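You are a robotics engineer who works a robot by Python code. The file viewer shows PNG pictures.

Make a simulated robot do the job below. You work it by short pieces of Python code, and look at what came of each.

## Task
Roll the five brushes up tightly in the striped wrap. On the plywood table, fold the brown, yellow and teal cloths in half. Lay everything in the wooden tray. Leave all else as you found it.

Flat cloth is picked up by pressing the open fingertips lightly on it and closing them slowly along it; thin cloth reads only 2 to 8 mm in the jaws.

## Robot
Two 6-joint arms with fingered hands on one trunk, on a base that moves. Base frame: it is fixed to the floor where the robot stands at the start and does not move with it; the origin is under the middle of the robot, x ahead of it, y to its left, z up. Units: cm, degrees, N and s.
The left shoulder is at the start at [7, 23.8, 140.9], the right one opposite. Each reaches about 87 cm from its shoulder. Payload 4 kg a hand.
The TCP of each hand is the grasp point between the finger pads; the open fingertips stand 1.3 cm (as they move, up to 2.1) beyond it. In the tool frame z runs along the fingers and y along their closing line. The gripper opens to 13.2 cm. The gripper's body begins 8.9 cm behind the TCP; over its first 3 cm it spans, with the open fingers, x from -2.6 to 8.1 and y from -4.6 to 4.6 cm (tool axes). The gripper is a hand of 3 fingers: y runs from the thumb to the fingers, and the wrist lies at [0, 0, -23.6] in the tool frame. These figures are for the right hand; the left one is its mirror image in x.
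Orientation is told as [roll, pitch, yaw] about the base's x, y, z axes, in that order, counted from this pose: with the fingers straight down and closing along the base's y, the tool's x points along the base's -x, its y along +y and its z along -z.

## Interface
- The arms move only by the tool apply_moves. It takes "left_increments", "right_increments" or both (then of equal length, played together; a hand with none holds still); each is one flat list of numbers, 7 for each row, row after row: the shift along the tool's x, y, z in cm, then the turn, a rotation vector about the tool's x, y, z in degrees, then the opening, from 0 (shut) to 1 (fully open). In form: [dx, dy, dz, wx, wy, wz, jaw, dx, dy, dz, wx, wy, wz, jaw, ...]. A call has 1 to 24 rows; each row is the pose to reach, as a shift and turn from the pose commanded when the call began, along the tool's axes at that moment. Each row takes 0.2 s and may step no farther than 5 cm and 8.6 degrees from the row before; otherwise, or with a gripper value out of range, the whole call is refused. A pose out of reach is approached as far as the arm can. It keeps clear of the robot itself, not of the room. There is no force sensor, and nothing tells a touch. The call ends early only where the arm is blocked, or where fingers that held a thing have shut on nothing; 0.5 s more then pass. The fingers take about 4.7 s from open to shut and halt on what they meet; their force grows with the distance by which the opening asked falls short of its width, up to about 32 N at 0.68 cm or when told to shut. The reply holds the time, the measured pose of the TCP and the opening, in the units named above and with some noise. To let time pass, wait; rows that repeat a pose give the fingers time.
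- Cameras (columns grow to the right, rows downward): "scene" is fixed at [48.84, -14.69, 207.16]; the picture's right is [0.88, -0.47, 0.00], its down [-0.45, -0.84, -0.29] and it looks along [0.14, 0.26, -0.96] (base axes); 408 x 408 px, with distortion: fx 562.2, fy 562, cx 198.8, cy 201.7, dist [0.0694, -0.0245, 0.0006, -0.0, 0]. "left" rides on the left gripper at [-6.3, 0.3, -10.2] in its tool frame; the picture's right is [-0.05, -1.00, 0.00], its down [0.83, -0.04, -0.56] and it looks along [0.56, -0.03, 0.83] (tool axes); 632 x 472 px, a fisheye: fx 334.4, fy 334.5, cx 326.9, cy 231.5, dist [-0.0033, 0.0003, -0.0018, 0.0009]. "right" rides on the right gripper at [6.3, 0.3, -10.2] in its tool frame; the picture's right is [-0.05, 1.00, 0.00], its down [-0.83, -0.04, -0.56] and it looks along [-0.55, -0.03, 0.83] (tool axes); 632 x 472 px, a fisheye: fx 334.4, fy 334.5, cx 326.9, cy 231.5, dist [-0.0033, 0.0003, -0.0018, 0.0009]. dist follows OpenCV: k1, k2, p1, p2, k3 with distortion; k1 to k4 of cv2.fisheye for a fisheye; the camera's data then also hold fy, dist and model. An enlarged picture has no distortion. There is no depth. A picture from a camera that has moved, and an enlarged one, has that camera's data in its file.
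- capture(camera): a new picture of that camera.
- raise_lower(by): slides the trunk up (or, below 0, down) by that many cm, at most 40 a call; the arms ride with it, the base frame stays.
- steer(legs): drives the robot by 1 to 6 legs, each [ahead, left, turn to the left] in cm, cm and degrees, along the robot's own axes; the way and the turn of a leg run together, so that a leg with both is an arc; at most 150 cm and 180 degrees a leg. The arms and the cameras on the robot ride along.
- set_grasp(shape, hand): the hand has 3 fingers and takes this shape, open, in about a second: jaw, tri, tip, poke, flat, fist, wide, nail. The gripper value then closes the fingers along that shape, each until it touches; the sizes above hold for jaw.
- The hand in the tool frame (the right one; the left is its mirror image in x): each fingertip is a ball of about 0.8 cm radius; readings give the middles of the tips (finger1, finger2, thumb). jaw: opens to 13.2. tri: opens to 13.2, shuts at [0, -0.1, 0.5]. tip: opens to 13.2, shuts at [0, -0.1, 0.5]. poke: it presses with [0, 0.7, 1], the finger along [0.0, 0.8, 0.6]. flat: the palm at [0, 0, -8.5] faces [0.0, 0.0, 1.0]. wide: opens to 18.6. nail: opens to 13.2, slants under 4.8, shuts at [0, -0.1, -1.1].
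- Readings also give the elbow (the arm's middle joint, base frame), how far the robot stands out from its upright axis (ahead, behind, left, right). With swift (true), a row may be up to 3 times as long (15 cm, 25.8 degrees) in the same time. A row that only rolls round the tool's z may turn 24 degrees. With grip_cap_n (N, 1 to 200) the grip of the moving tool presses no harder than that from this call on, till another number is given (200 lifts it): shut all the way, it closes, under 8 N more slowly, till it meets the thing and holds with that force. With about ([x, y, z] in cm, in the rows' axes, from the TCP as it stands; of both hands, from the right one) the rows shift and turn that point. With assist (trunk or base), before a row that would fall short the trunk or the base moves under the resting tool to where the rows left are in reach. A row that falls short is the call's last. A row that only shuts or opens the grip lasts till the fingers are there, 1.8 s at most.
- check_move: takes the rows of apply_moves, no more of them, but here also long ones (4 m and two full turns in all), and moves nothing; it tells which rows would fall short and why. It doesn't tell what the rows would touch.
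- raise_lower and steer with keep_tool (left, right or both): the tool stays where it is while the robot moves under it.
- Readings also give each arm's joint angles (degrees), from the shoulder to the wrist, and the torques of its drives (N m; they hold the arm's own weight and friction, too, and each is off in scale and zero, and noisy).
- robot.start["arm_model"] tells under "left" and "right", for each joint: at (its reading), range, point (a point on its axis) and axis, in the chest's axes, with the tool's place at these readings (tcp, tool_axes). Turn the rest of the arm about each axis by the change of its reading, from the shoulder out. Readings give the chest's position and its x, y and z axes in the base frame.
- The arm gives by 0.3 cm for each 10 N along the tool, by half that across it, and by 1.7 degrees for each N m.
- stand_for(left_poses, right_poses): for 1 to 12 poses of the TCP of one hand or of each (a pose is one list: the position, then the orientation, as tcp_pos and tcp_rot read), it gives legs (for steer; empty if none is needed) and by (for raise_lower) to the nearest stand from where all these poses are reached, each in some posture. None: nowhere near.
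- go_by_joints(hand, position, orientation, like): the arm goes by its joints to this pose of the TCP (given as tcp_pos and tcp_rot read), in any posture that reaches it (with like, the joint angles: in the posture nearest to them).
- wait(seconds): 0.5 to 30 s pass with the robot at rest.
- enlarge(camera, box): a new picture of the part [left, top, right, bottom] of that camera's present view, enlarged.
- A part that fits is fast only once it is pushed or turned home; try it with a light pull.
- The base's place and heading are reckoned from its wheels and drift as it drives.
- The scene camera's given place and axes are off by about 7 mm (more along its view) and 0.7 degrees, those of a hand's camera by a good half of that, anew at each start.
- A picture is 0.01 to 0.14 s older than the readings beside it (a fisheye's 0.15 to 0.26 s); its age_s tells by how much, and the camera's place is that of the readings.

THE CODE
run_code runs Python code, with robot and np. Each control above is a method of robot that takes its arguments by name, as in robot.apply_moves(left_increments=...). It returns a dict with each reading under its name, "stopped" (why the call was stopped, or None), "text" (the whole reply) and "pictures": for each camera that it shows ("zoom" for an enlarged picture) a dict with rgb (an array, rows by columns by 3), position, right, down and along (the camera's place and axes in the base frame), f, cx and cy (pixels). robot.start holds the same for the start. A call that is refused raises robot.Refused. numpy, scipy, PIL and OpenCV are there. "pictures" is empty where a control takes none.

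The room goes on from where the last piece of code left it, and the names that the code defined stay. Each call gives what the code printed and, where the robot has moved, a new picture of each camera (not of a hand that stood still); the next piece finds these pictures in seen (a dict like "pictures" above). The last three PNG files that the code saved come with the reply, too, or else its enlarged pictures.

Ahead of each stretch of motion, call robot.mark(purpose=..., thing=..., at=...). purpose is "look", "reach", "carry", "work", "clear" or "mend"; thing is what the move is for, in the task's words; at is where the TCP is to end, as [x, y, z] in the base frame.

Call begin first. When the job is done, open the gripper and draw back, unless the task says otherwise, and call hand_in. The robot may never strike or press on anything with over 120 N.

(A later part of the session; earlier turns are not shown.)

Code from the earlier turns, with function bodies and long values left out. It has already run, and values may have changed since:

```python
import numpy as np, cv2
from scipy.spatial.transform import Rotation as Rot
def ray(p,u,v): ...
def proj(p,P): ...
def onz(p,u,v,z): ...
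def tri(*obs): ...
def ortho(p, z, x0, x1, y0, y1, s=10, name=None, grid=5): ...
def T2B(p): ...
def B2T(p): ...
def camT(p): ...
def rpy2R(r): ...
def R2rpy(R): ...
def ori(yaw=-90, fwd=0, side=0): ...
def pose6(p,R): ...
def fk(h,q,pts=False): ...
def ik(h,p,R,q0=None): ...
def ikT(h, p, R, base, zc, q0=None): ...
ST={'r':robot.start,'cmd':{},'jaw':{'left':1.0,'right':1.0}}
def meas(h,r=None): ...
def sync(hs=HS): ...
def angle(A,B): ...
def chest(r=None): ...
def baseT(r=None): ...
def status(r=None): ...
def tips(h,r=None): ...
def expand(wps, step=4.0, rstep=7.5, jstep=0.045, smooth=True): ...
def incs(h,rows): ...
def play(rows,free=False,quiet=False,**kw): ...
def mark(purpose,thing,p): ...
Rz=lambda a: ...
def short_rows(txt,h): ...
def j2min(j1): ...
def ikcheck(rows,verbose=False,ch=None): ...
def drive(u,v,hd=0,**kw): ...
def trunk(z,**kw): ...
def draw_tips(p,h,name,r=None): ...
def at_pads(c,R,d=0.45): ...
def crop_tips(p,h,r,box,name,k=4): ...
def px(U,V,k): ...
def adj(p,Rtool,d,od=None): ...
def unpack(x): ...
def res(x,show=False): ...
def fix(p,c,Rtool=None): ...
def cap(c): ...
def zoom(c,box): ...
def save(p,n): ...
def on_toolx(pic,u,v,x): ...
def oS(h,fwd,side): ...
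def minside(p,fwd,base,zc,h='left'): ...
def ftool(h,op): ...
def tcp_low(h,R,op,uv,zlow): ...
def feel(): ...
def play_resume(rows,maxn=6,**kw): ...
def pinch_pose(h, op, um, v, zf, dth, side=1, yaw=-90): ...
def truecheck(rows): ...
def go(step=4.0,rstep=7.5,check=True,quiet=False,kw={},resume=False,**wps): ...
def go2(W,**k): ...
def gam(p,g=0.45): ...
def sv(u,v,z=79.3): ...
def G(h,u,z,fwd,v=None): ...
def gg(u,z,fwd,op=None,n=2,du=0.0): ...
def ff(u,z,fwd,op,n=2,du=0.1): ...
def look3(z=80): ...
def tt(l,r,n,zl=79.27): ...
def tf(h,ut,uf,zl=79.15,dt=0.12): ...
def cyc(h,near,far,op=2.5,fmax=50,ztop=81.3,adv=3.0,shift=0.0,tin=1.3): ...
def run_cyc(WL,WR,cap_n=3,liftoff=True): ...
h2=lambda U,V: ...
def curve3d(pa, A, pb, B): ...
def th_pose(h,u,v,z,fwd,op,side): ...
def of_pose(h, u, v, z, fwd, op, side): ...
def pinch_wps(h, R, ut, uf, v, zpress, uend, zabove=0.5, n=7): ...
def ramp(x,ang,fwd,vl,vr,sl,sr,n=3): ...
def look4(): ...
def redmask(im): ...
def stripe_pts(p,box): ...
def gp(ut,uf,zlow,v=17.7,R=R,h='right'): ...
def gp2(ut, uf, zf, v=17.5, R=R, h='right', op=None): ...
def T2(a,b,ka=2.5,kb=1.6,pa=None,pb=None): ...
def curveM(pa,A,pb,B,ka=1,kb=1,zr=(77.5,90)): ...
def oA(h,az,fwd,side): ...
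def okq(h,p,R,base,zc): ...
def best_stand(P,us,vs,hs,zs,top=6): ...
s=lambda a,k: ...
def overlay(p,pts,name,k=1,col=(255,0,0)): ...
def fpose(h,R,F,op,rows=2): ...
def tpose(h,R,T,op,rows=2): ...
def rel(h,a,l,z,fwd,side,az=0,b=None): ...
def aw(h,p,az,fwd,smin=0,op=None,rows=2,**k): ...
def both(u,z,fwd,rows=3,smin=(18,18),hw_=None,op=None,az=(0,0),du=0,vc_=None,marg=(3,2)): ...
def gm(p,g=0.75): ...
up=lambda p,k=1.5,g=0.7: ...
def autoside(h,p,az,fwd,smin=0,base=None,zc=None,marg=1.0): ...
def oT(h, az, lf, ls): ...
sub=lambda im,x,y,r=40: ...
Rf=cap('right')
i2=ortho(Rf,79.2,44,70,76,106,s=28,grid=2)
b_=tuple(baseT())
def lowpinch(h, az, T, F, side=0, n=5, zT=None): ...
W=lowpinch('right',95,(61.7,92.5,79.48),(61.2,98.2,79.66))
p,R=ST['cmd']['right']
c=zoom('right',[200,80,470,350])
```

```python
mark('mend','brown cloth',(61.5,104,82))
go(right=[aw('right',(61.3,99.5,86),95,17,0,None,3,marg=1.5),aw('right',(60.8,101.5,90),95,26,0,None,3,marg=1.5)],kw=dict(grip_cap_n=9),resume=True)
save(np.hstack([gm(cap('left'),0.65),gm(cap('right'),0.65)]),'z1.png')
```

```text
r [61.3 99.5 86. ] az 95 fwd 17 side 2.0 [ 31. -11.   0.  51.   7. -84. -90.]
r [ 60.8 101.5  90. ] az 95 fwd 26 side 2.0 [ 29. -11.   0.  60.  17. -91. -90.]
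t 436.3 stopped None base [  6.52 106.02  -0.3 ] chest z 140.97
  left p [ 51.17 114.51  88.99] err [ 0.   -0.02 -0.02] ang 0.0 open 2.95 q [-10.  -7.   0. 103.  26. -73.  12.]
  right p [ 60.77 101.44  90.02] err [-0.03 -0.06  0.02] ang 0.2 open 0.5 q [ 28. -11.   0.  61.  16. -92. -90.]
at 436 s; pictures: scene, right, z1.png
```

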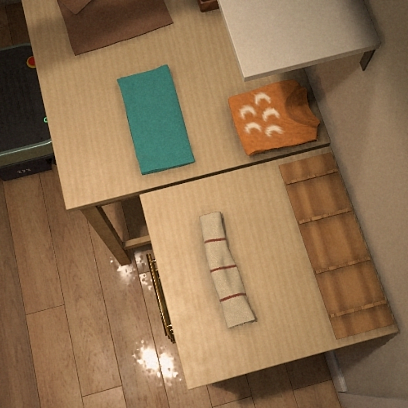

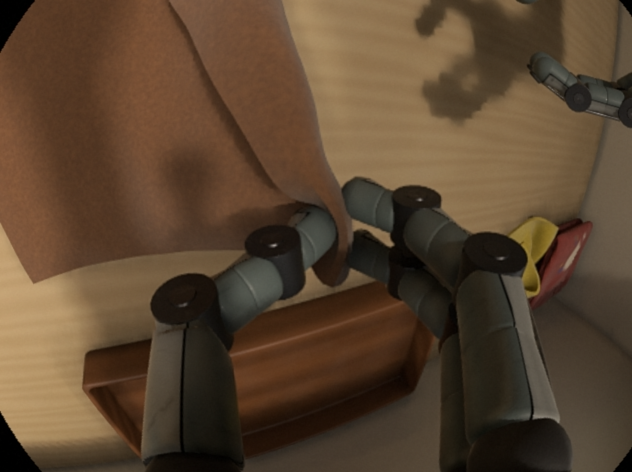

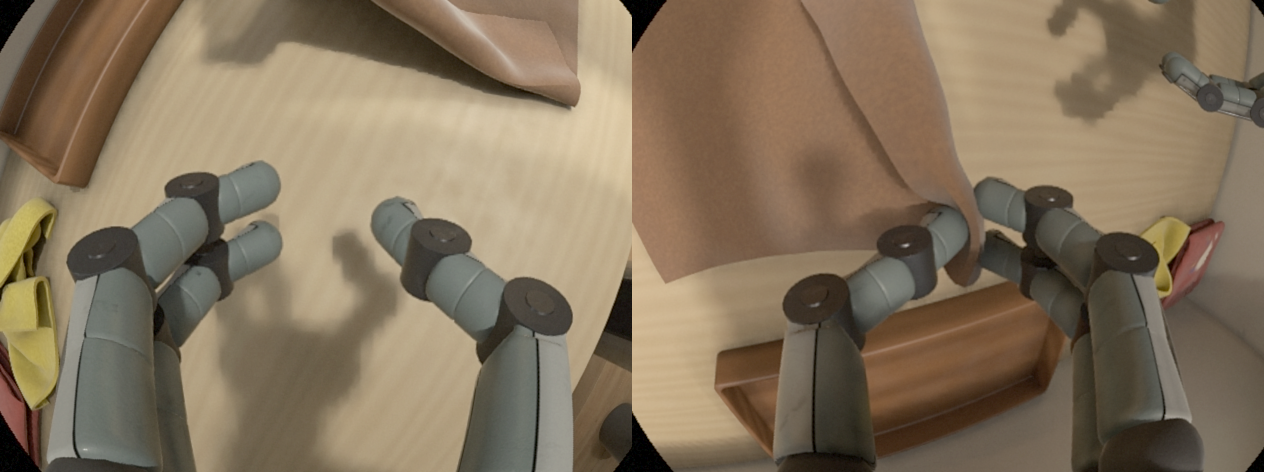

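```python
Rf=cap('right'); K2=onz(Rf,35,282,78.6); print('K2',K2.round(1))
R=oA('right',95,36,0)
W=[aw('right',(61.5,104.3,86),95,32,0,None,3,marg=1.5),aw('right',(62,106.0,82.2),95,35,0,None,3,marg=1.5)]
R=W[-1][1]
W+=[tpose('right',R,(62,106.0,81.0),1.6,3),tpose('right',oA('right',95,40,2),(61.9,107.2,80.3),3.0,3),tpose('right',oA('right',95,46,3),(61.8,109.3,80.0),3.0,3),tpose('right',oA('right',95,46,3),(61.8,108,84),3.0,2)]
go(right=W,kw=dict(grip_cap_n=9),resume=True)
save(np.hstack([gm(cap('left'),0.65),gm(cap('right'),0.65)]),'z1.png')
```

```text
K2 [66.8 83.3 78.6]
r [ 61.5 104.3  86. ] az 95 fwd 32 side 0.0 [ 32. -10.   0.  44.  24. -78. -95.]
r [ 62.  106.   82.2] az 95 fwd 35 side None [  50.  -12.    0.   11.   22.  -94. -101.]
Traceback (most recent call last):
  File "code184", line 3, in <module>
    W=[aw('right',(61.5,104.3,86),95,32,0,None,3,marg=1.5),aw('right',(62,106.0,82.2),95,35,0,None,3,marg=1.5)]
                                                           ~~^^^^^^^^^^^^^^^^^^^^^^^^^^^^^^^^^^^^^^^^^^^^^^^^^
  File "code137", line 9, in aw
    if R is None: raise RuntimeError('no pose')
                  ^^^^^^^^^^^^^^^^^^^^^^^^^^^^^
RuntimeError: no pose
at 436 s; pictures: none, as the robot has not moved
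```

```python
go(right=[aw('right',(61,101.5,83.8),95,26,0,None,4,marg=1.5)],kw=dict(grip_cap_n=9),resume=True,quiet=True)
drive(9.6,111.5,0); b_=tuple(baseT())
R=oA('right',95,26,0)
W=[((63.7,107.1,82.0),R,None,2),tpose('right',R,(63.7,106.9,80.9),1.6,3),tpose('right',oA('right',95,30,0),(63.6,108.0,80.2),3.0,3),tpose('right',oA('right',95,37,0),(63.4,110.0,79.9),3.0,3),tpose('right',oA('right',95,36,0),(63,108.5,84),3.0,2)]
print([okq('right',w[0],w[1],b_,141)[0] for w in W])
go(right=W,kw=dict(grip_cap_n=9),resume=True)
save(np.hstack([gm(cap('left'),0.65),gm(cap('right'),0.65)]),'z1.png')
```

```text
r [ 61.  101.5  83.8] az 95 fwd 26 side 0.0 [ 31.  -9.   0.  45.  18. -77. -95.]
t 439.2 stopped None base [  9.17 111.98  -0.1 ] chest z 140.96
  left p [ 54.25 120.3   88.96] err [0. 0. 0.] ang 0.0 open 2.95 q [-10.  -7.   0. 103.  26. -73.  12.]
  right p [ 64.08 107.26  83.75] err [0. 0. 0.] ang 0.0 open 0.53 q [ 30. -10.   0.  47.  18. -78. -95.]
[np.float64(5.330993740560237), np.float64(4.272567836984017), np.float64(4.971362259692398), np.float64(7.707053360149413), np.float64(4.03284245146612)]
t 442.4 stopped None base [  9.14 111.96  -0.2 ] chest z 140.97
  left p [ 54.16 120.17  88.99] err [-0.08 -0.13  0.03] ang 0.1 open 2.95 q [-10.  -7.   0. 103.  26. -73.  12.]
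  right p [ 62.75 110.08  85.75] err [-0.1  -0.14  0.03] ang 0.2 open 3.05 q [ 27.  -9.   0.  50.  29. -80. -96.]
at 442 s; pictures: scene, right, left, z1.png
```

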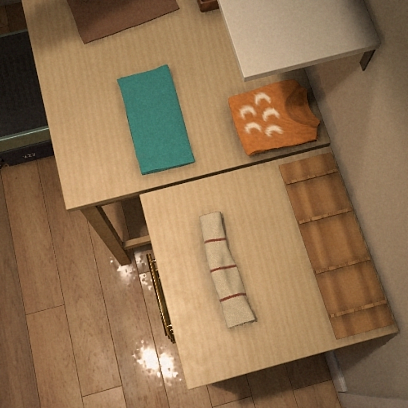

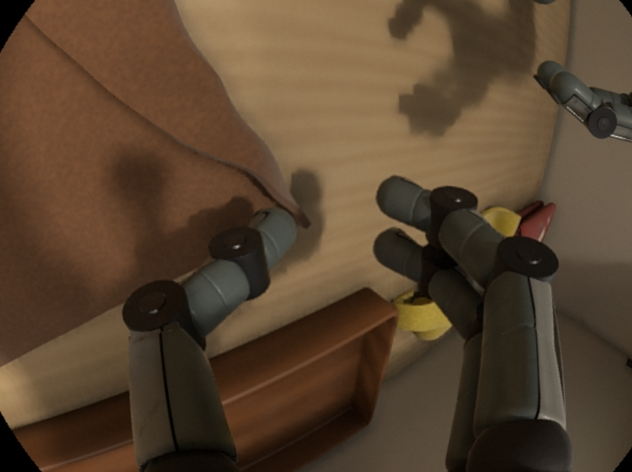

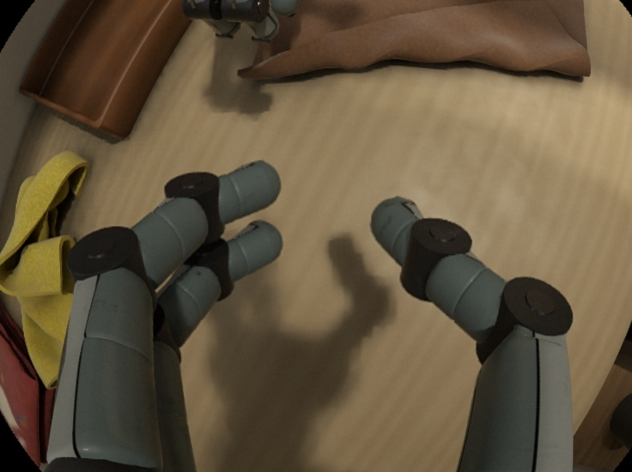

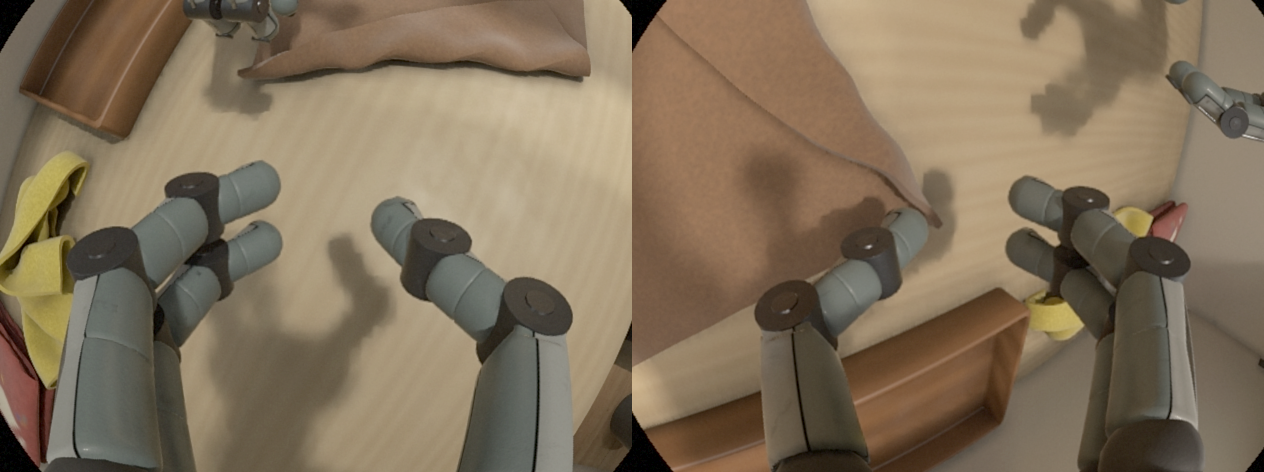

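```python
Lf=cap('left'); Rf=cap('right'); print('K1',T2((239,73),(308,226),1,1,Lf,Rf))
S=zoom('scene',[50,0,190,70]); i1=ortho(S,78.6,38,74,78,114,s=20,grid=2); i2=ortho(Rf,78.8,38,74,78,114,s=20,grid=2)
save(np.hstack([gm(i1,0.7),gm(i2,0.7)]),'o3.png')
```

```text
K1 (array([ 66.05, 112.49,  79.92]), [0.03, 0.03])
at 442 s; pictures: o3.png
```

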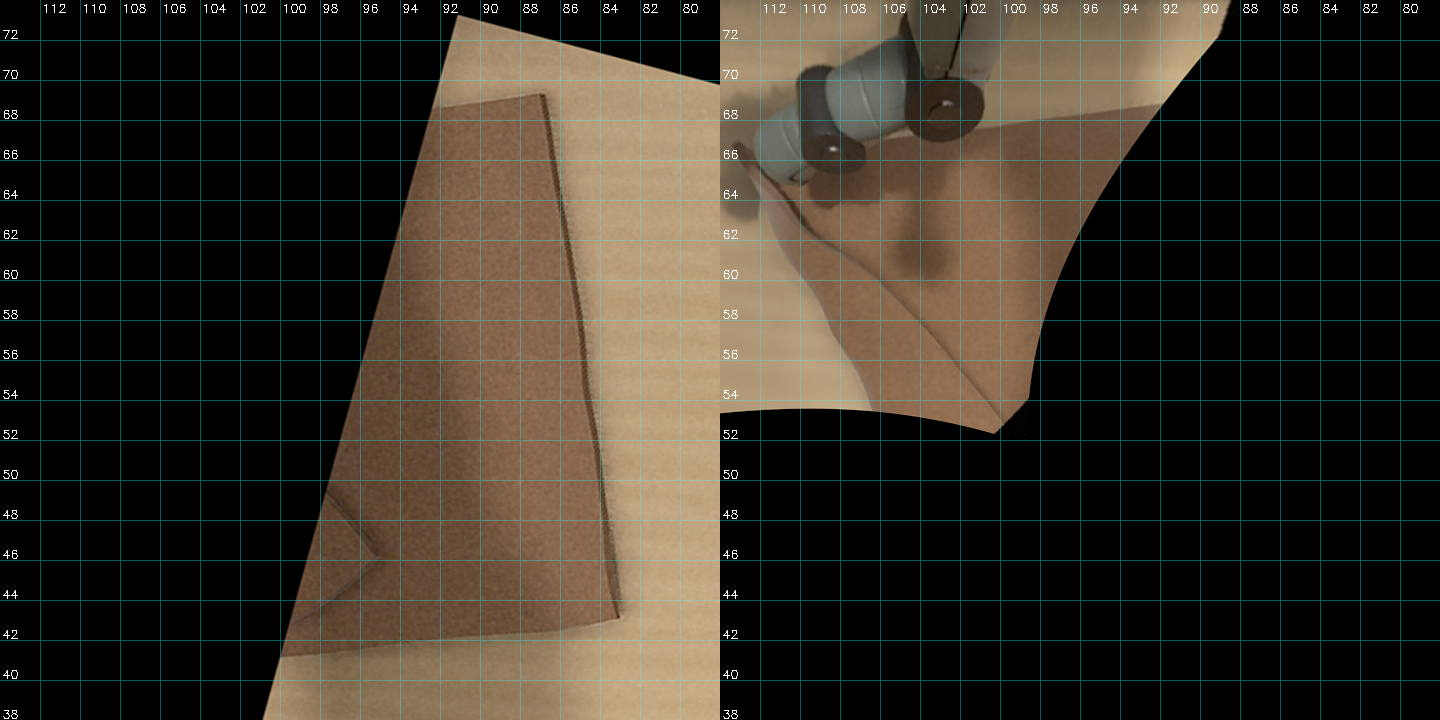

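```python
def lowpinch2(h,az,T,F,side=0,n=5):
    # thumb stays pressed on the cloth at T; the fingers sweep in from F
    T=np.array(T,float); F=np.array(F,float); d0=np.linalg.norm((F-T)[:2]); W=[]
    for t in np.linspace(0,1,n+1):
        d=d0+(1.7-d0)*t; dz=(F[2]-T[2])*min(1,d/d0*1.3); fw=np.degrees(np.arcsin(np.clip(dz/d,-.3,.3)))+np.degrees(0.15/d0)
        W.append(tpose(h,oA(h,az,fw,side),T,max(d-1.7,0),3))
    return W
WL=lowpinch2('left',7,(62.3,107.4,79.25),(67.9,108.1,79.15),3); WR=lowpinch2('right',7,(64.65,89.15,79.25),(70.25,89.85,79.15),3)
for bb in [(10.5,92,7),(9,92,7),(9,91.5,7),(12,92,7)]:
    print(bb,[round(float(okq(h,w[0],w[1],bb,141)[0]),1) for h,W_ in (('left',WL),('right',WR)) for w in (W_[0],W_[-1])],[round(float(okq(h,w[0]+[0,0,4],w[1],bb,141)[0]),1) for h,W_ in (('left',WL),('right',WR)) for w in (W_[0],)])
```

```text
(10.5, 92, 7) [3.1, 0.1, 3.5, 0.5] [-0.2, 0.2]
(9, 92, 7) [-50.5, 2.5, -50.5, 3.0] [1.8, 2.5]
(9, 91.5, 7) [-50.5, 2.8, -50.6, 2.9] [2.3, 2.3]
(12, 92, 7) [0.6, -2.0, 0.7, -1.8] [-2.1, -2.0]
at 442 s; pictures: none, as the robot has not moved
```

```python
WL=lowpinch2('left',7,(62.3,107.4,79.25),(67.9,108.1,79.22),6); WR=lowpinch2('right',7,(64.65,89.15,79.25),(70.25,89.85,79.22),6)
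bb=(10.2,91.8,7)
print([round(float(okq(h,w[0],w[1],bb,141)[0]),1) for h,W_ in (('left',WL),('right',WR)) for w in (W_[0],W_[-1])])
mark('reach','brown cloth',(66,98.8,83))
drive(*bb); b_=tuple(baseT())
go2([((np.array([60,107,86]),oA('left',14,12,16),3.6,2),(np.array([66,92,85.5]),oA('right',45,14,8),3.6,2)),
     ((WL[0][0]+[0,0,3.2],oA('left',7,1.5,8),3.9,3),(WR[0][0]+[0,0,3.2],oA('right',7,1.5,8),3.9,3))])
Lf=cap('left'); Rf=cap('right'); i1=ortho(Lf,78.7,58,74,100,116,s=40,grid=1); i2=ortho(Rf,78.7,58,74,82,98,s=40,grid=1)
save(np.hstack([gm(i1,0.7),gm(i2,0.7)]),'o3.png')
```

```text
[3.9, 1.1, 4.1, 1.3]
t 444.6 stopped None base [10.35 91.18  6.7 ] chest z 140.97
  left p [ 53.73 104.96  88.99] err [0. 0. 0.] ang 0.0 open 2.95 q [-10.  -7.   0. 103.  26. -73.  12.]
  right p [63.51 96.02 85.73] err [0. 0. 0.] ang 0.0 open 3.05 q [ 27.  -9.   0.  50.  29. -80. -96.]
left hand would fall short: row 6, 7, 8, 9, 10, 11, 12, 13, 14 (row 6: the arm would meet the robot's body; short by 1.0 cm and 3.0 degrees; another posture of the arm reaches the last pose; with assist the robot looks for a place from which the rows are in reach)
right hand would fall short: row 4, 5, 6, 7, 8, 9, 10, 11, 12, 13, 14 (row 4: the arm would meet the robot's body; short by 0.3 cm and 4.0 degrees; another posture of the arm reaches the last pose; with assist the robot looks for a place from which the rows are in reach)
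left fingertips at the last pose, as now bent (base frame): [[89.6, 89.1, 82.6], [89.9, 91.5, 82.3], [85.1, 90.8, 82.4]]
right fingertips at the last pose, as now bent (base frame): [[88.1, 73.3, 82.6], [87.8, 70.9, 82.3], [83.3, 72.6, 82.5]]
  IK left 5 [ 58.43 106.49  86.75] 0.0 [  3. -11.   0.  89.   8. -78.   7.]
  IK left 6 [ 59.22 106.75  86.37] 0.0 [  5. -11.   0.  87.   6. -78.   6.]
  IK left 7 [ 60. 107.  86.] 0.0 [  7. -12.   0.  84.   3. -78.   5.]
  IK left 8 [ 60.86 107.13  85.48] 0.0 [ 11. -12.   0.  79.   2. -78.   5.]
  IK left 9 [ 61.72 107.26  84.96] 0.0 [ 14. -11.   0.  74.   1. -79.   5.]
  IK left 10 [ 62.57 107.39  84.44] 0.0 [ 18. -11.   0.  69.   0. -79.   5.]
  IK left 11 [ 63.43 107.53  83.93] 0.0 [ 22. -11.   0.  63.  -0. -78.   5.]
  IK right 3 [64.75 94.01 85.62] 0.0 [ 23. -11.   0.  60.  16. -78. -65.]
  IK right 4 [65.06 93.51 85.59] 0.0 [ 22. -12.   0.  62.  13. -78. -58.]
  IK right 5 [65.38 93.   85.56] 0.0 [ 22. -13.   0.  62.   9. -78. -50.]
  IK right 6 [65.69 92.5  85.53] 0.0 [ 22. -13.   0.  62.   5. -78. -42.]
  IK right 7 [66.  92.  85.5] 0.0 [ 23. -14.   0.  61.   1. -78. -35.]
  IK right 8 [66.25 91.58 85.06] 0.0 [ 24. -14.   0.  59.   0. -77. -28.]
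  IK right 9 [66.5  91.15 84.63] 0.0 [ 25. -14.   0.  57.  -1. -77. -21.]
  IK right 10 [66.75 90.73 84.19] 0.0 [ 27. -14.   0.  55.  -2. -77. -14.]
  IK right 11 [67.   90.31 83.76] 0.0 [ 28. -13.   0.  51.  -2. -76.  -7.]
Traceback (most recent call last):
  File "code188", line 6, in <module>
    go2([((np.array([60,107,86]),oA('left',14,12,16),3.6,2),(np.array([66,92,85.5]),oA('right',45,14,8),3.6,2)),
    ~~~^^^^^^^^^^^^^^^^^^^^^^^^^^^^^^^^^^^^^^^^^^^^^^^^^^^^^^^^^^^^^^^^^^^^^^^^^^^^^^^^^^^^^^^^^^^^^^^^^^^^^^^^^
  File "code66", line 6, in go2
    def go2(W,**k): go(left=[w[0] for w in W],right=[w[1] for w in W],**k)
                    ~~^^^^^^^^^^^^^^^^^^^^^^^^^^^^^^^^^^^^^^^^^^^^^^^^^^^^
  File "code58", line 13, in go
    ikcheck(rows); raise RuntimeError('out of reach')
                   ^^^^^^^^^^^^^^^^^^^^^^^^^^^^^^^^^^
RuntimeError: out of reach
at 445 s; pictures: scene, right, left
```

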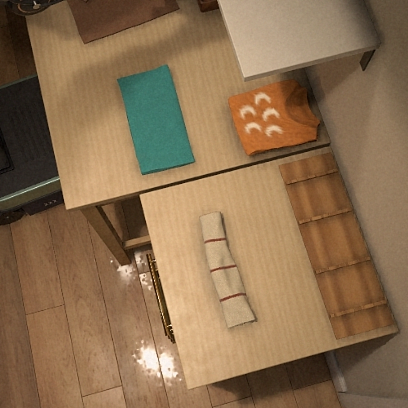

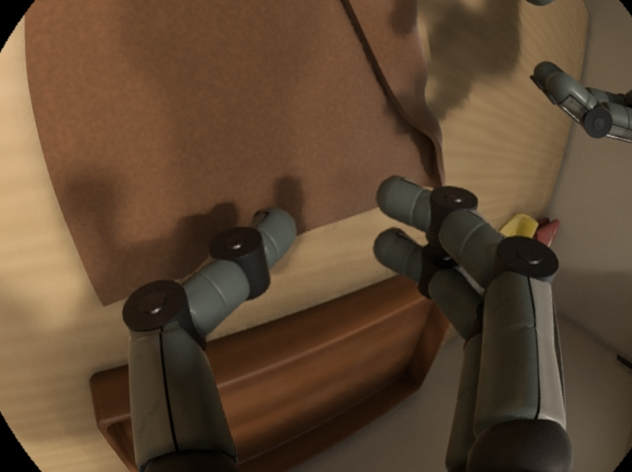

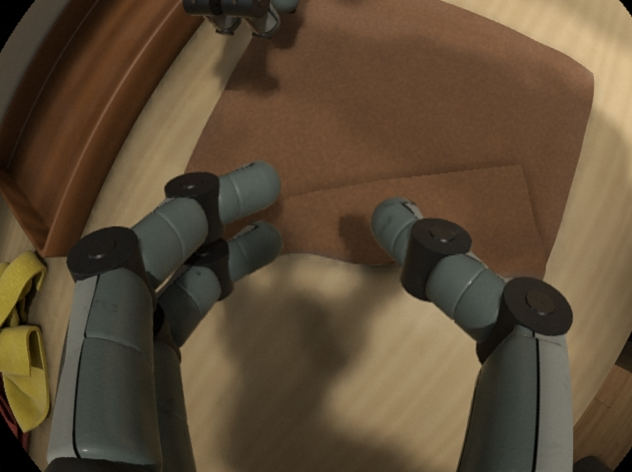

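```python
def lean_rows(rows,marg=1.8,verbose=True):
    b=tuple(baseT()); zc=ST['r']['chest position'][2]; ax=np.array([np.cos(np.radians(b[2])),np.sin(np.radians(b[2])),0]); out={}
    for h,rs in rows.items():
        sg=-1 if h=='left' else 1; need=[]
        for p,R,j in rs:
            for d in range(0,30):
                q,e,el=ikT(h,p,Rot.from_rotvec(ax*np.radians(sg*d)).as_matrix()@R,b,zc)
                if q[1]>=j2min(q[0])+marg+(0.7 if h=='left' and q[3]>80 else 0): break
            need.append(d if d<29 else 0)
        need=np.array(need,float); n=len(need); env=np.array([max(need[k]-1.5*abs(k-i) for k in range(n)) for i in range(n)]).clip(0)
        env[-1]=need[-1] if need[-1]>env[-1]-3 else env[-1]
        if verbose and env.max()>0: print(h,'extra lean',env.round(0))
        out[h]=[(p,Rot.from_rotvec(ax*np.radians(sg*d)).as_matrix()@R,j) for (p,R,j),d in zip(rs,env)]
    return out
def gol(step=3.5,rstep=5.5,kw={},quiet=False,marg=1.8,**wps):
    rows=lean_rows(expand(wps,step,rstep),marg)
    if not truecheck(rows): ikcheck(rows); raise RuntimeError('out of reach')
    ok=play_resume(rows,**kw)
    if not quiet: status()
    if not ok: raise RuntimeError('stopped')
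def gol2(W,**k): gol(left=[w[0] for w in W],right=[w[1] for w in W],**k)
gol2([((WL[0][0]+[0,0,3.2],oA('left',7,1.5,7),3.9,4),(WR[0][0]+[0,0,3.2],oA('right',7,1.5,7),3.9,4))])
Lf=cap('left'); Rf=cap('right'); i1=ortho(Lf,78.7,58,74,100,116,s=40,grid=1); i2=ortho(Rf,78.7,58,74,82,98,s=40,grid=1)
save(np.hstack([gm(i1,0.7),gm(i2,0.7)]),'o3.png')
```

```text
left extra lean [0. 0. 1. 1. 2. 2. 3. 3. 4. 3. 4. 4. 5. 5. 6. 4. 3. 0.]
right extra lean [0. 0. 0. 2. 3. 4. 5. 6. 6. 7. 7. 8. 8. 7. 7. 6. 4. 3.]
t 448.7 stopped None base [10.34 91.19  6.7 ] chest z 140.96
  left p [ 65.22 107.77  82.82] err [ 0.08 -0.02 -0.07] ang 0.2 open 3.72 q [ 30. -11.   0.  49.  -3. -77.   6.]
  right p [67.54 89.51 82.93] err [0.03 0.05 0.04] ang 0.2 open 3.89 q [ 31. -12.   0.  47.  -0. -76.   6.]
at 449 s; pictures: scene, right, left, o3.png
```

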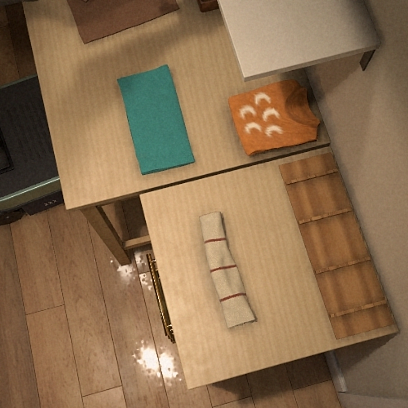

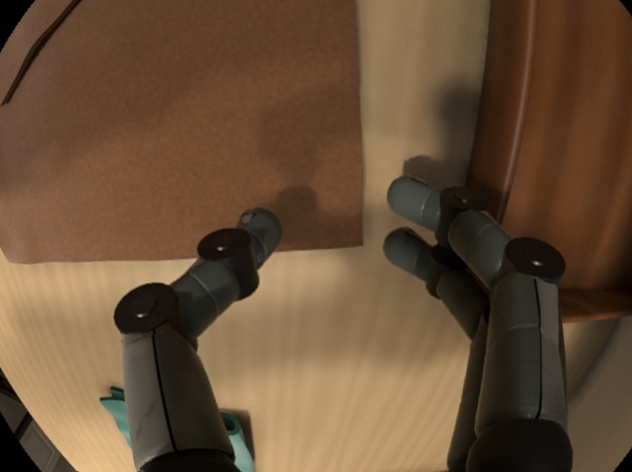

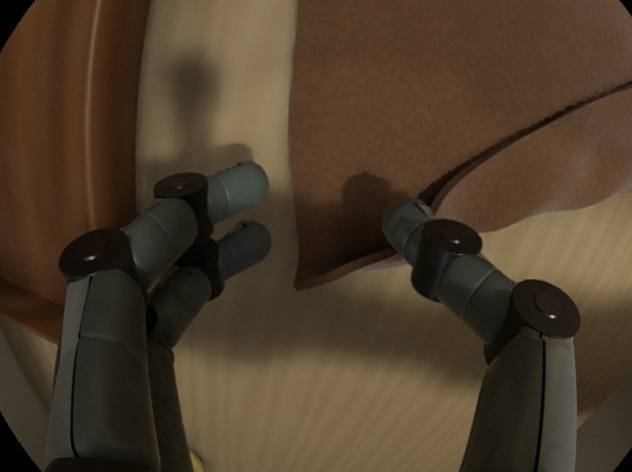

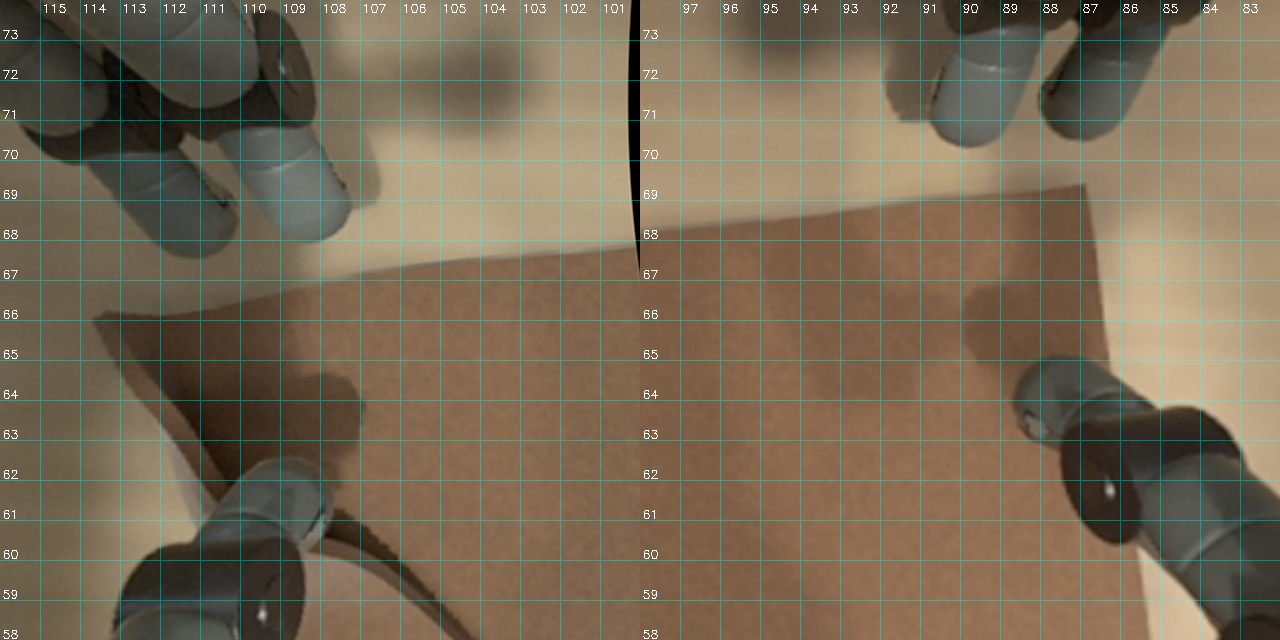

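```python
WL=lowpinch2('left',7,(62.6,107.4,79.25),(68.2,108.1,79.24),7); WR=lowpinch2('right',7,(64.7,89.15,79.25),(70.3,89.85,79.24),7)
gol2(list(zip(WL,WR))+[((None,None,0,3),(None,None,0,3))],kw=dict(grip_cap_n=9),marg=1.0); print(tips('left'),tips('right'))
save(np.hstack([gm(zoom('left',[220,90,450,320]),0.6),gm(zoom('right',[220,90,450,320]),0.6)]),'z1.png')
```

```text
right extra lean [0. 0. 0. 0. 0. 0. 0. 0. 0. 0. 0. 0. 0. 0. 0. 0. 1. 1. 1. 1. 1.]
t 453.0 stopped None base [10.34 91.19  6.7 ] chest z 140.97
  left p [ 63.6  107.54  79.65] err [ 0.02 -0.02 -0.  ] ang 0.2 open 0.72 q [ 28. -11.   0.  45.  -3. -72.   6.]
  right p [65.73 89.27 79.65] err [ 0.03  0.04 -0.  ] ang 0.3 open 0.79 q [ 30. -12.   0.  43.  -3. -71.   7.]
[[ 64.64 106.42  79.45]
 [ 64.46 108.75  79.02]
 [ 62.69 107.41  79.3 ]] [[66.66 90.67 79.43]
 [66.8  88.28 79.1 ]
 [64.83 89.17 79.4 ]]
at 453 s; pictures: scene, right, left, z1.png
```

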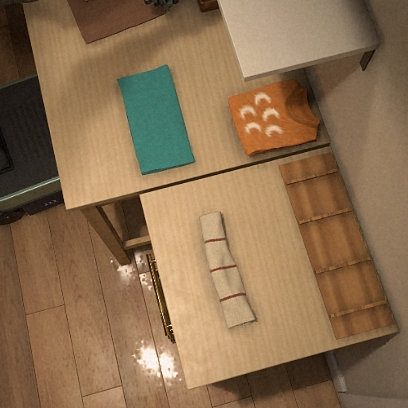

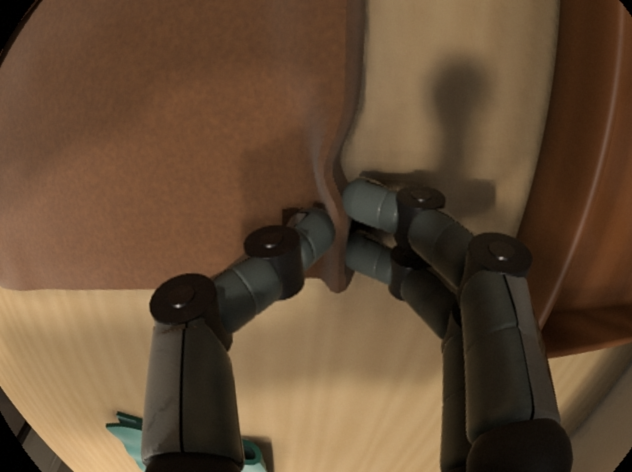

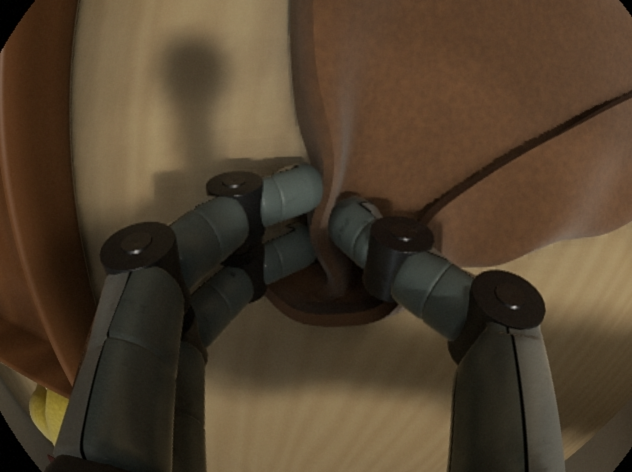

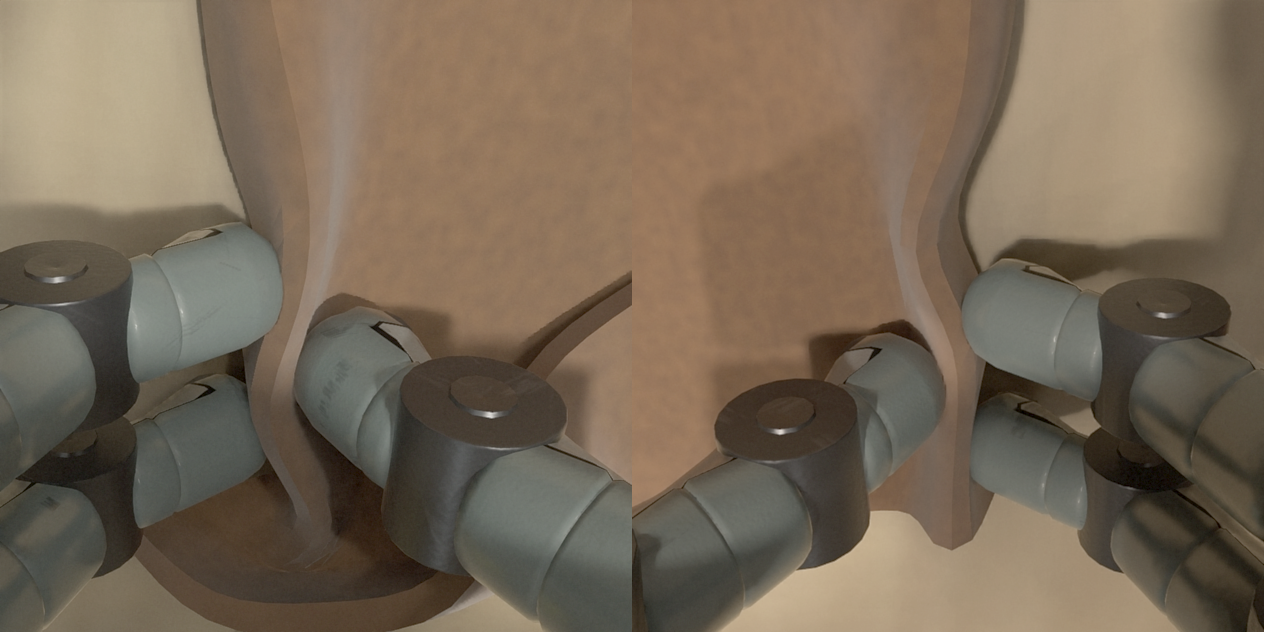

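```python
mark('work','brown cloth',(50,96,104.3))
cen=(meas('left')[0]+meas('right')[0])/2; hw=9.35
def pair(c,z,fwd,side,az=0,w=None,rows=3,op=None):
    w=hw if w is None else w; d=np.array([-np.sin(np.radians(az)),np.cos(np.radians(az)),0]); c=np.array([c[0],c[1],z])
    return ((c+w*d,oA('left',az,fwd,side),op,rows),(c-w*d,oA('right',az,fwd,side),op,rows))
gol2([pair(cen,82,4,10,7,9.25),pair(cen+[-1.5,0,0],92,12,20,7,rows=4),pair(cen+[-1.5,-0.3,0],104.3,17,27,7,rows=5)],kw=dict(grip_cap_n=9),step=3)
drive(-3,96,0)
save(np.hstack([gm(cap('left'),0.65),gm(cap('right'),0.65)]),'z1.png')
```

```text
left extra lean [2. 3. 4. 5. 4. 3. 2. 1. 1. 0. 0. 0.]
right extra lean [4. 6. 8. 9. 8. 7. 6. 5. 5. 4. 3. 2.]
t 455.9 stopped None base [10.34 91.19  6.7 ] chest z 140.96
  left p [ 61.98 107.38 104.29] err [-0.05 -0.01 -0.01] ang 0.2 open 0.67 q [  15.   -6.    0.  106.   21. -103.    5.]
  right p [ 64.32  88.87 104.3 ] err [0.02 0.04 0.  ] ang 0.2 open 0.55 q [  15.   -8.    0.  105.   21. -102.    4.]
t 457.9 stopped None base [-3.2  95.81  0.  ] chest z 140.97
  left p [ 49.86 105.87 104.27] err [0. 0. 0.] ang 0.0 open 0.67 q [  15.   -6.    0.  106.   21. -103.    5.]
  right p [ 49.88  87.18 104.28] err [0. 0. 0.] ang 0.0 open 0.58 q [  15.   -8.    0.  105.   21. -102.    4.]
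at 458 s; pictures: scene, right, left, z1.png
```

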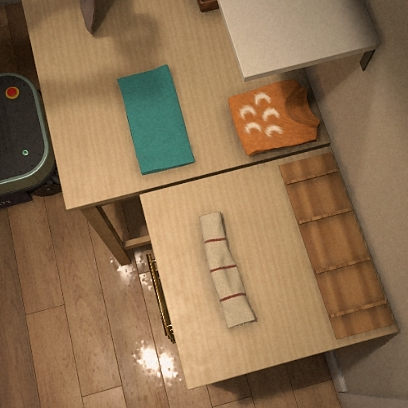

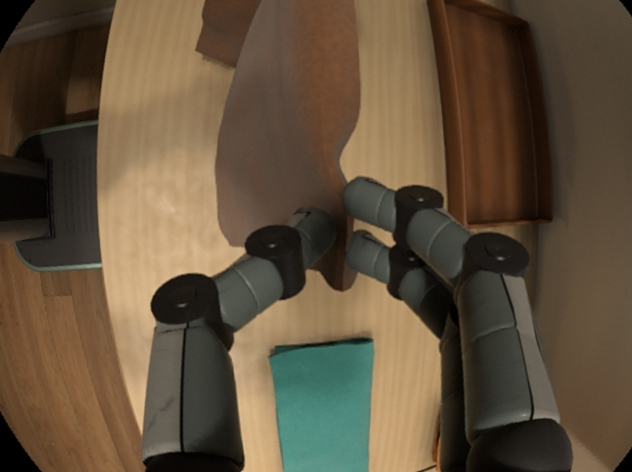

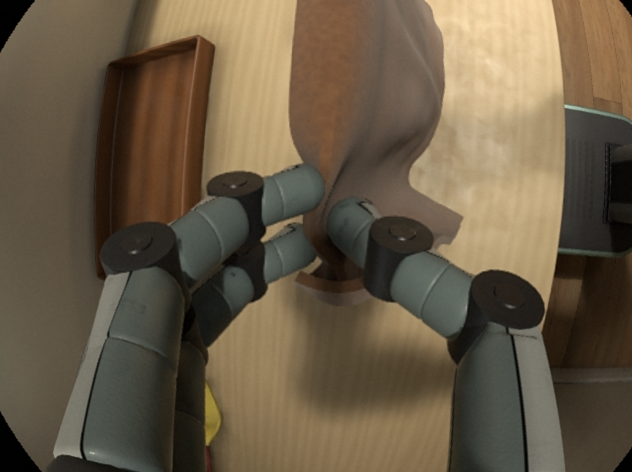

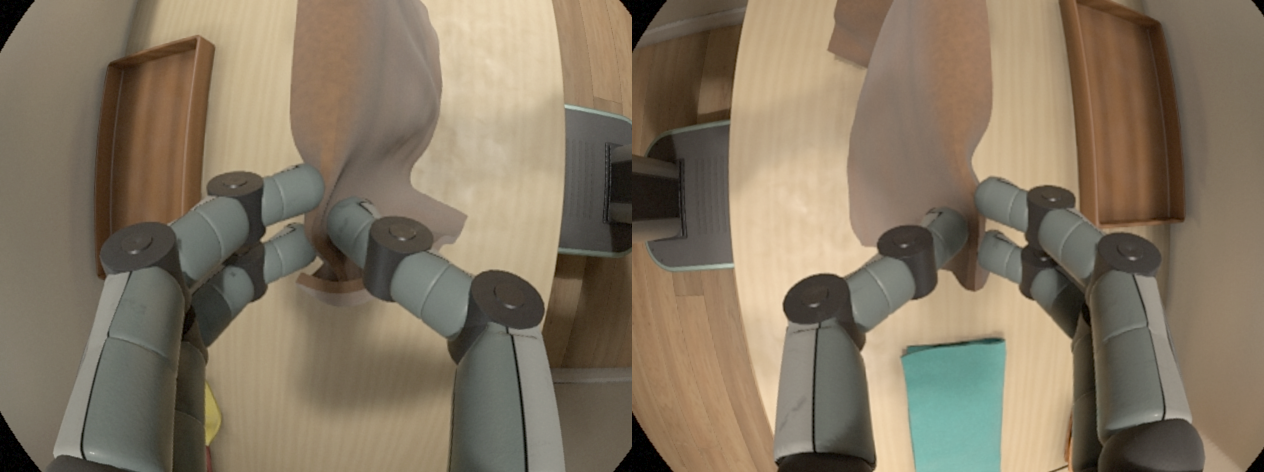

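```python
a=zoom('left',[280,110,520,350]); b=zoom('right',[130,0,410,280]); save(np.hstack([gm(a,0.6),gm(b,0.6)]),'z1.png')
Lf=cap('left'); Rf=cap('right'); print(T2((467,218),(197,50),1,1,Lf,Rf))
S=zoom('scene',[50,0,150,100]); save(up(S,2,0.7),'z2.png')
```

```text
(array([ 42.17, 106.49,  80.74]), [0.13, 0.13])
at 462 s; pictures: z1.png, z2.png
```

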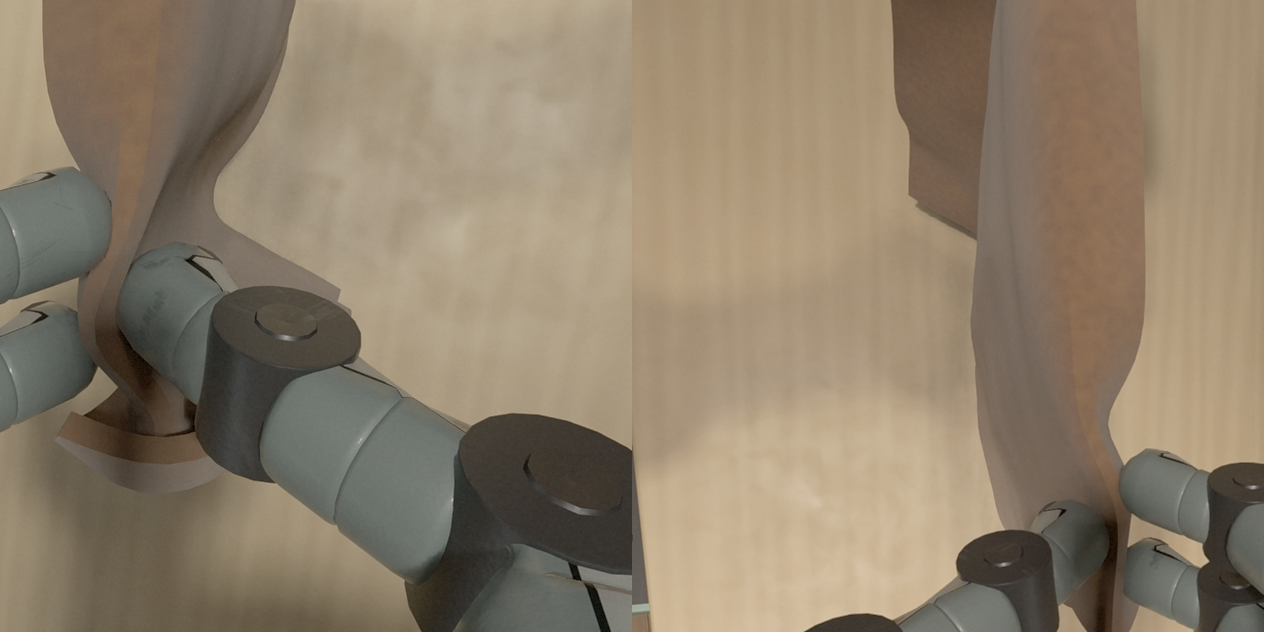

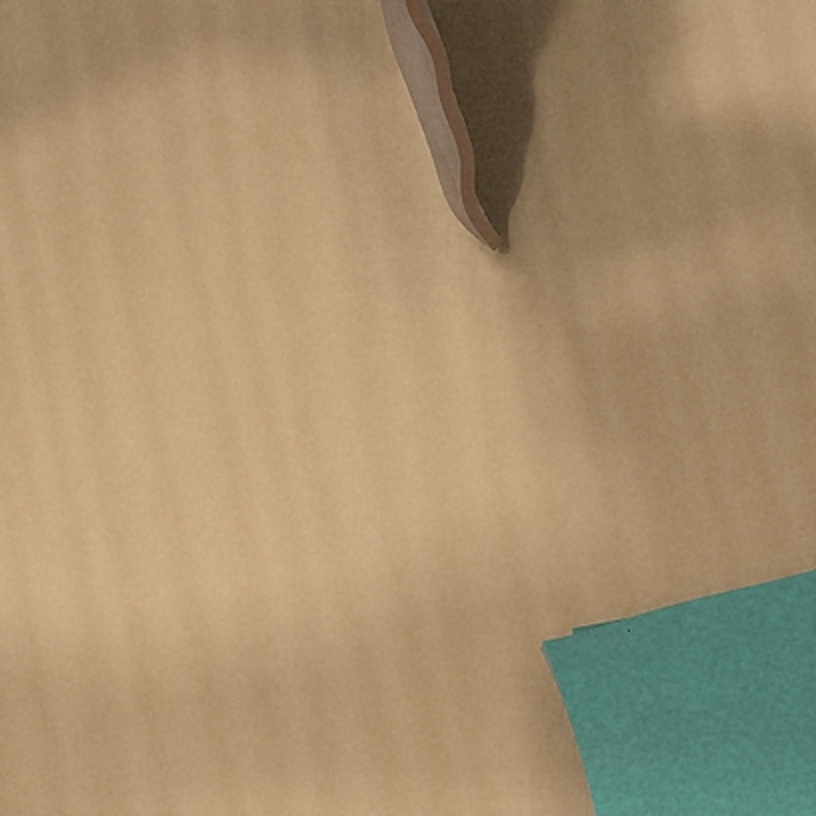

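```python
b_=tuple(baseT()); hw=9.4
gol2([pair((52,96.5),102.3,18,26),pair((56,96.5),99,21,23),pair((61,96.5),94.3,25,20,rows=4),pair((65,96.5),90,28,18)],kw=dict(grip_cap_n=9),step=3)
Lf=cap('left'); Rf=cap('right'); i1=ortho(Lf,78.6,42,70,94,116,s=26,grid=2); i2=ortho(Rf,78.6,42,70,78,100,s=26,grid=2)
save(np.hstack([gm(i1,0.7),gm(i2,0.7)]),'o3.png')
```

```text
right extra lean [1. 1. 2. 2. 2. 3. 3. 2. 1. 0. 0. 0. 0.]
t 469.3 stopped None base [-3.19 95.82  0.  ] chest z 140.97
  left p [ 65.06 105.84  89.98] err [ 0.06 -0.06 -0.02] ang 0.3 open 0.65 q [ 32.  -7.   0.  54.  13. -58.  -6.]
  right p [65.04 87.07 90.  ] err [ 0.04 -0.03  0.  ] ang 0.2 open 0.48 q [ 32.  -8.   0.  53.  11. -57.  -6.]
at 469 s; pictures: scene, right, left, o3.png
```

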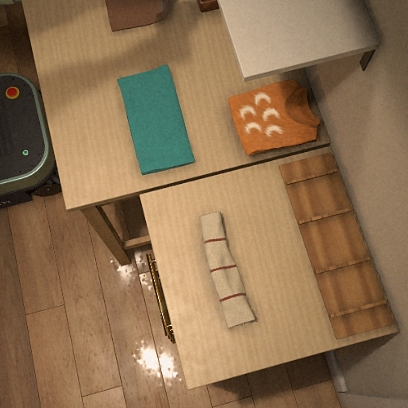

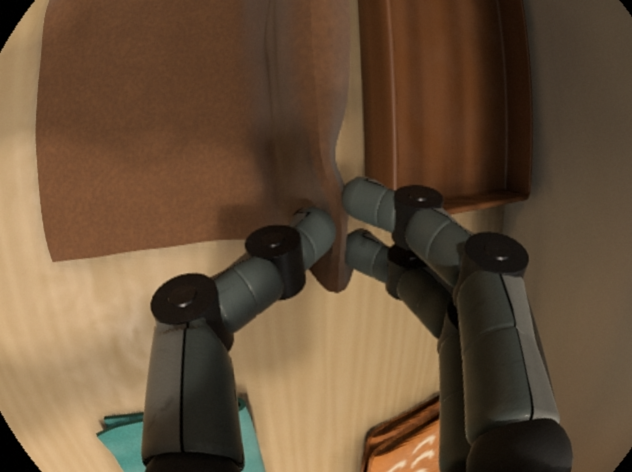

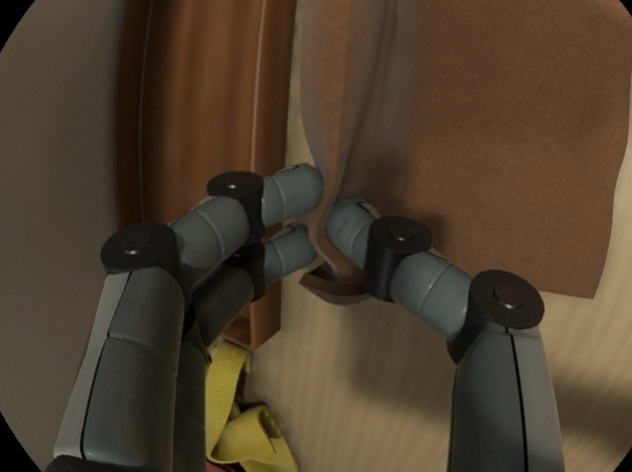

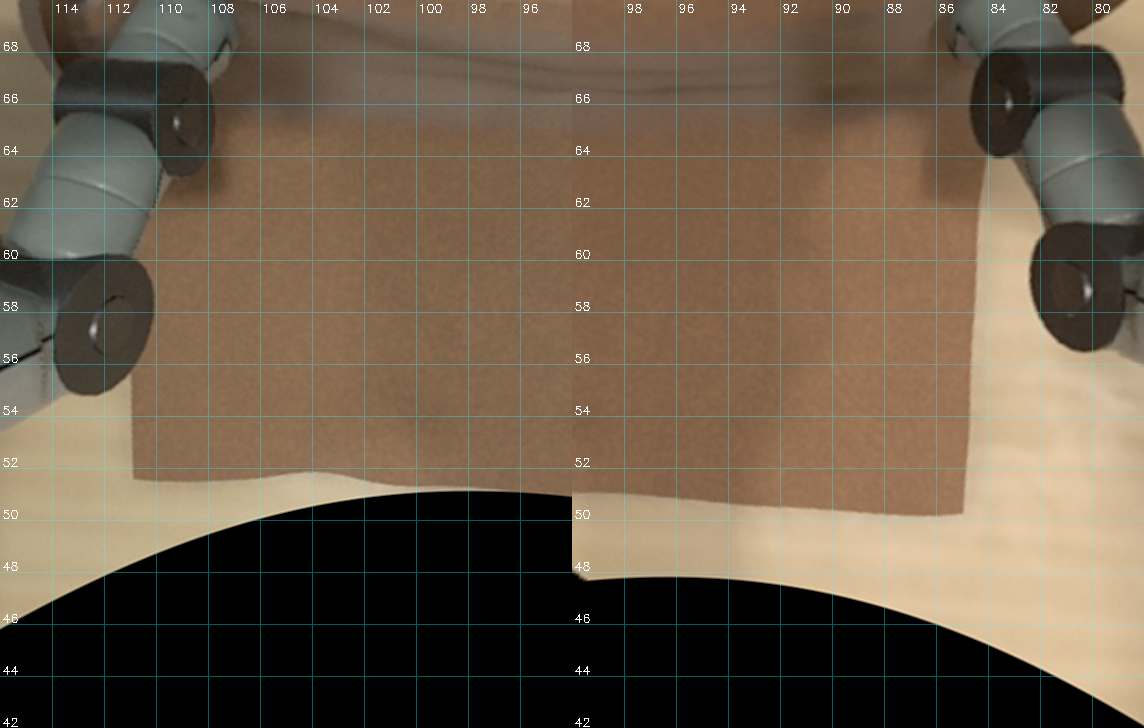

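```python
mark('work','brown cloth',(54.6,97.1,81.3)); hw=9.3
RL=oA('left',-3,30,19); RR=oA('right',-3,30,22)
TL=np.array([54.6,106.35,80.3]); TR=np.array([53.6,87.85,80.3])
gol2([pair((61.5,96.7),88.6,29,18,-1),pair((57.5,97),85.5,30,19,-2),(tpose('left',RL,TL+[0.3,0,1.5],None or 0,3),tpose('right',RR,TR+[0.3,0,1.5],0,3)),(tpose('left',RL,TL,0,2),tpose('right',RR,TR,0,2))],kw=dict(grip_cap_n=9),step=3)
save(np.hstack([gm(cap('left'),0.65),gm(cap('right'),0.65)]),'z0.png')
RL=ST['cmd']['left'][1]; RR=ST['cmd']['right'][1]
gol2([(tpose('left',RL,TL+[-0.3,0,0],1.8,3),tpose('right',RR,TR+[-0.3,0,0],1.8,3)),(tpose('left',RL,TL+[-1.0,0,0],3.4,4),tpose('right',RR,TR+[-1.0,0,0],3.4,4))],kw=dict(grip_cap_n=9))
save(np.hstack([gm(cap('left'),0.65),gm(cap('right'),0.65)]),'z1.png')
```

```text
right extra lean [0. 2. 4. 5. 5. 6. 5. 4. 3. 2. 2.]
t 472.0 stopped None base [-3.18 95.82  0.  ] chest z 140.97
  left p [ 55.34 106.42  81.12] err [ 0.04 -0.01  0.  ] ang 0.2 open 0.58 q [ 14.  -6.   0.  63.  20. -50. -17.]
  right p [54.28 87.69 81.12] err [-0.01  0.01  0.01] ang 0.2 open 0.48 q [ 11.  -8.   0.  64.  21. -47. -13.]
t 474.0 stopped None base [-3.19 95.82  0.  ] chest z 140.97
  left p [ 55.71 106.26  81.88] err [ 0.03 -0.1  -0.04] ang 0.2 open 3.43 q [ 14.  -6.   0.  64.  19. -51. -16.]
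  right p [54.7  87.53 81.94] err [ 0.02 -0.01  0.04] ang 0.2 open 3.38 q [ 12.  -8.   0.  66.  20. -48. -13.]
at 474 s; pictures: scene, right, left, z0.png, z1.png
```

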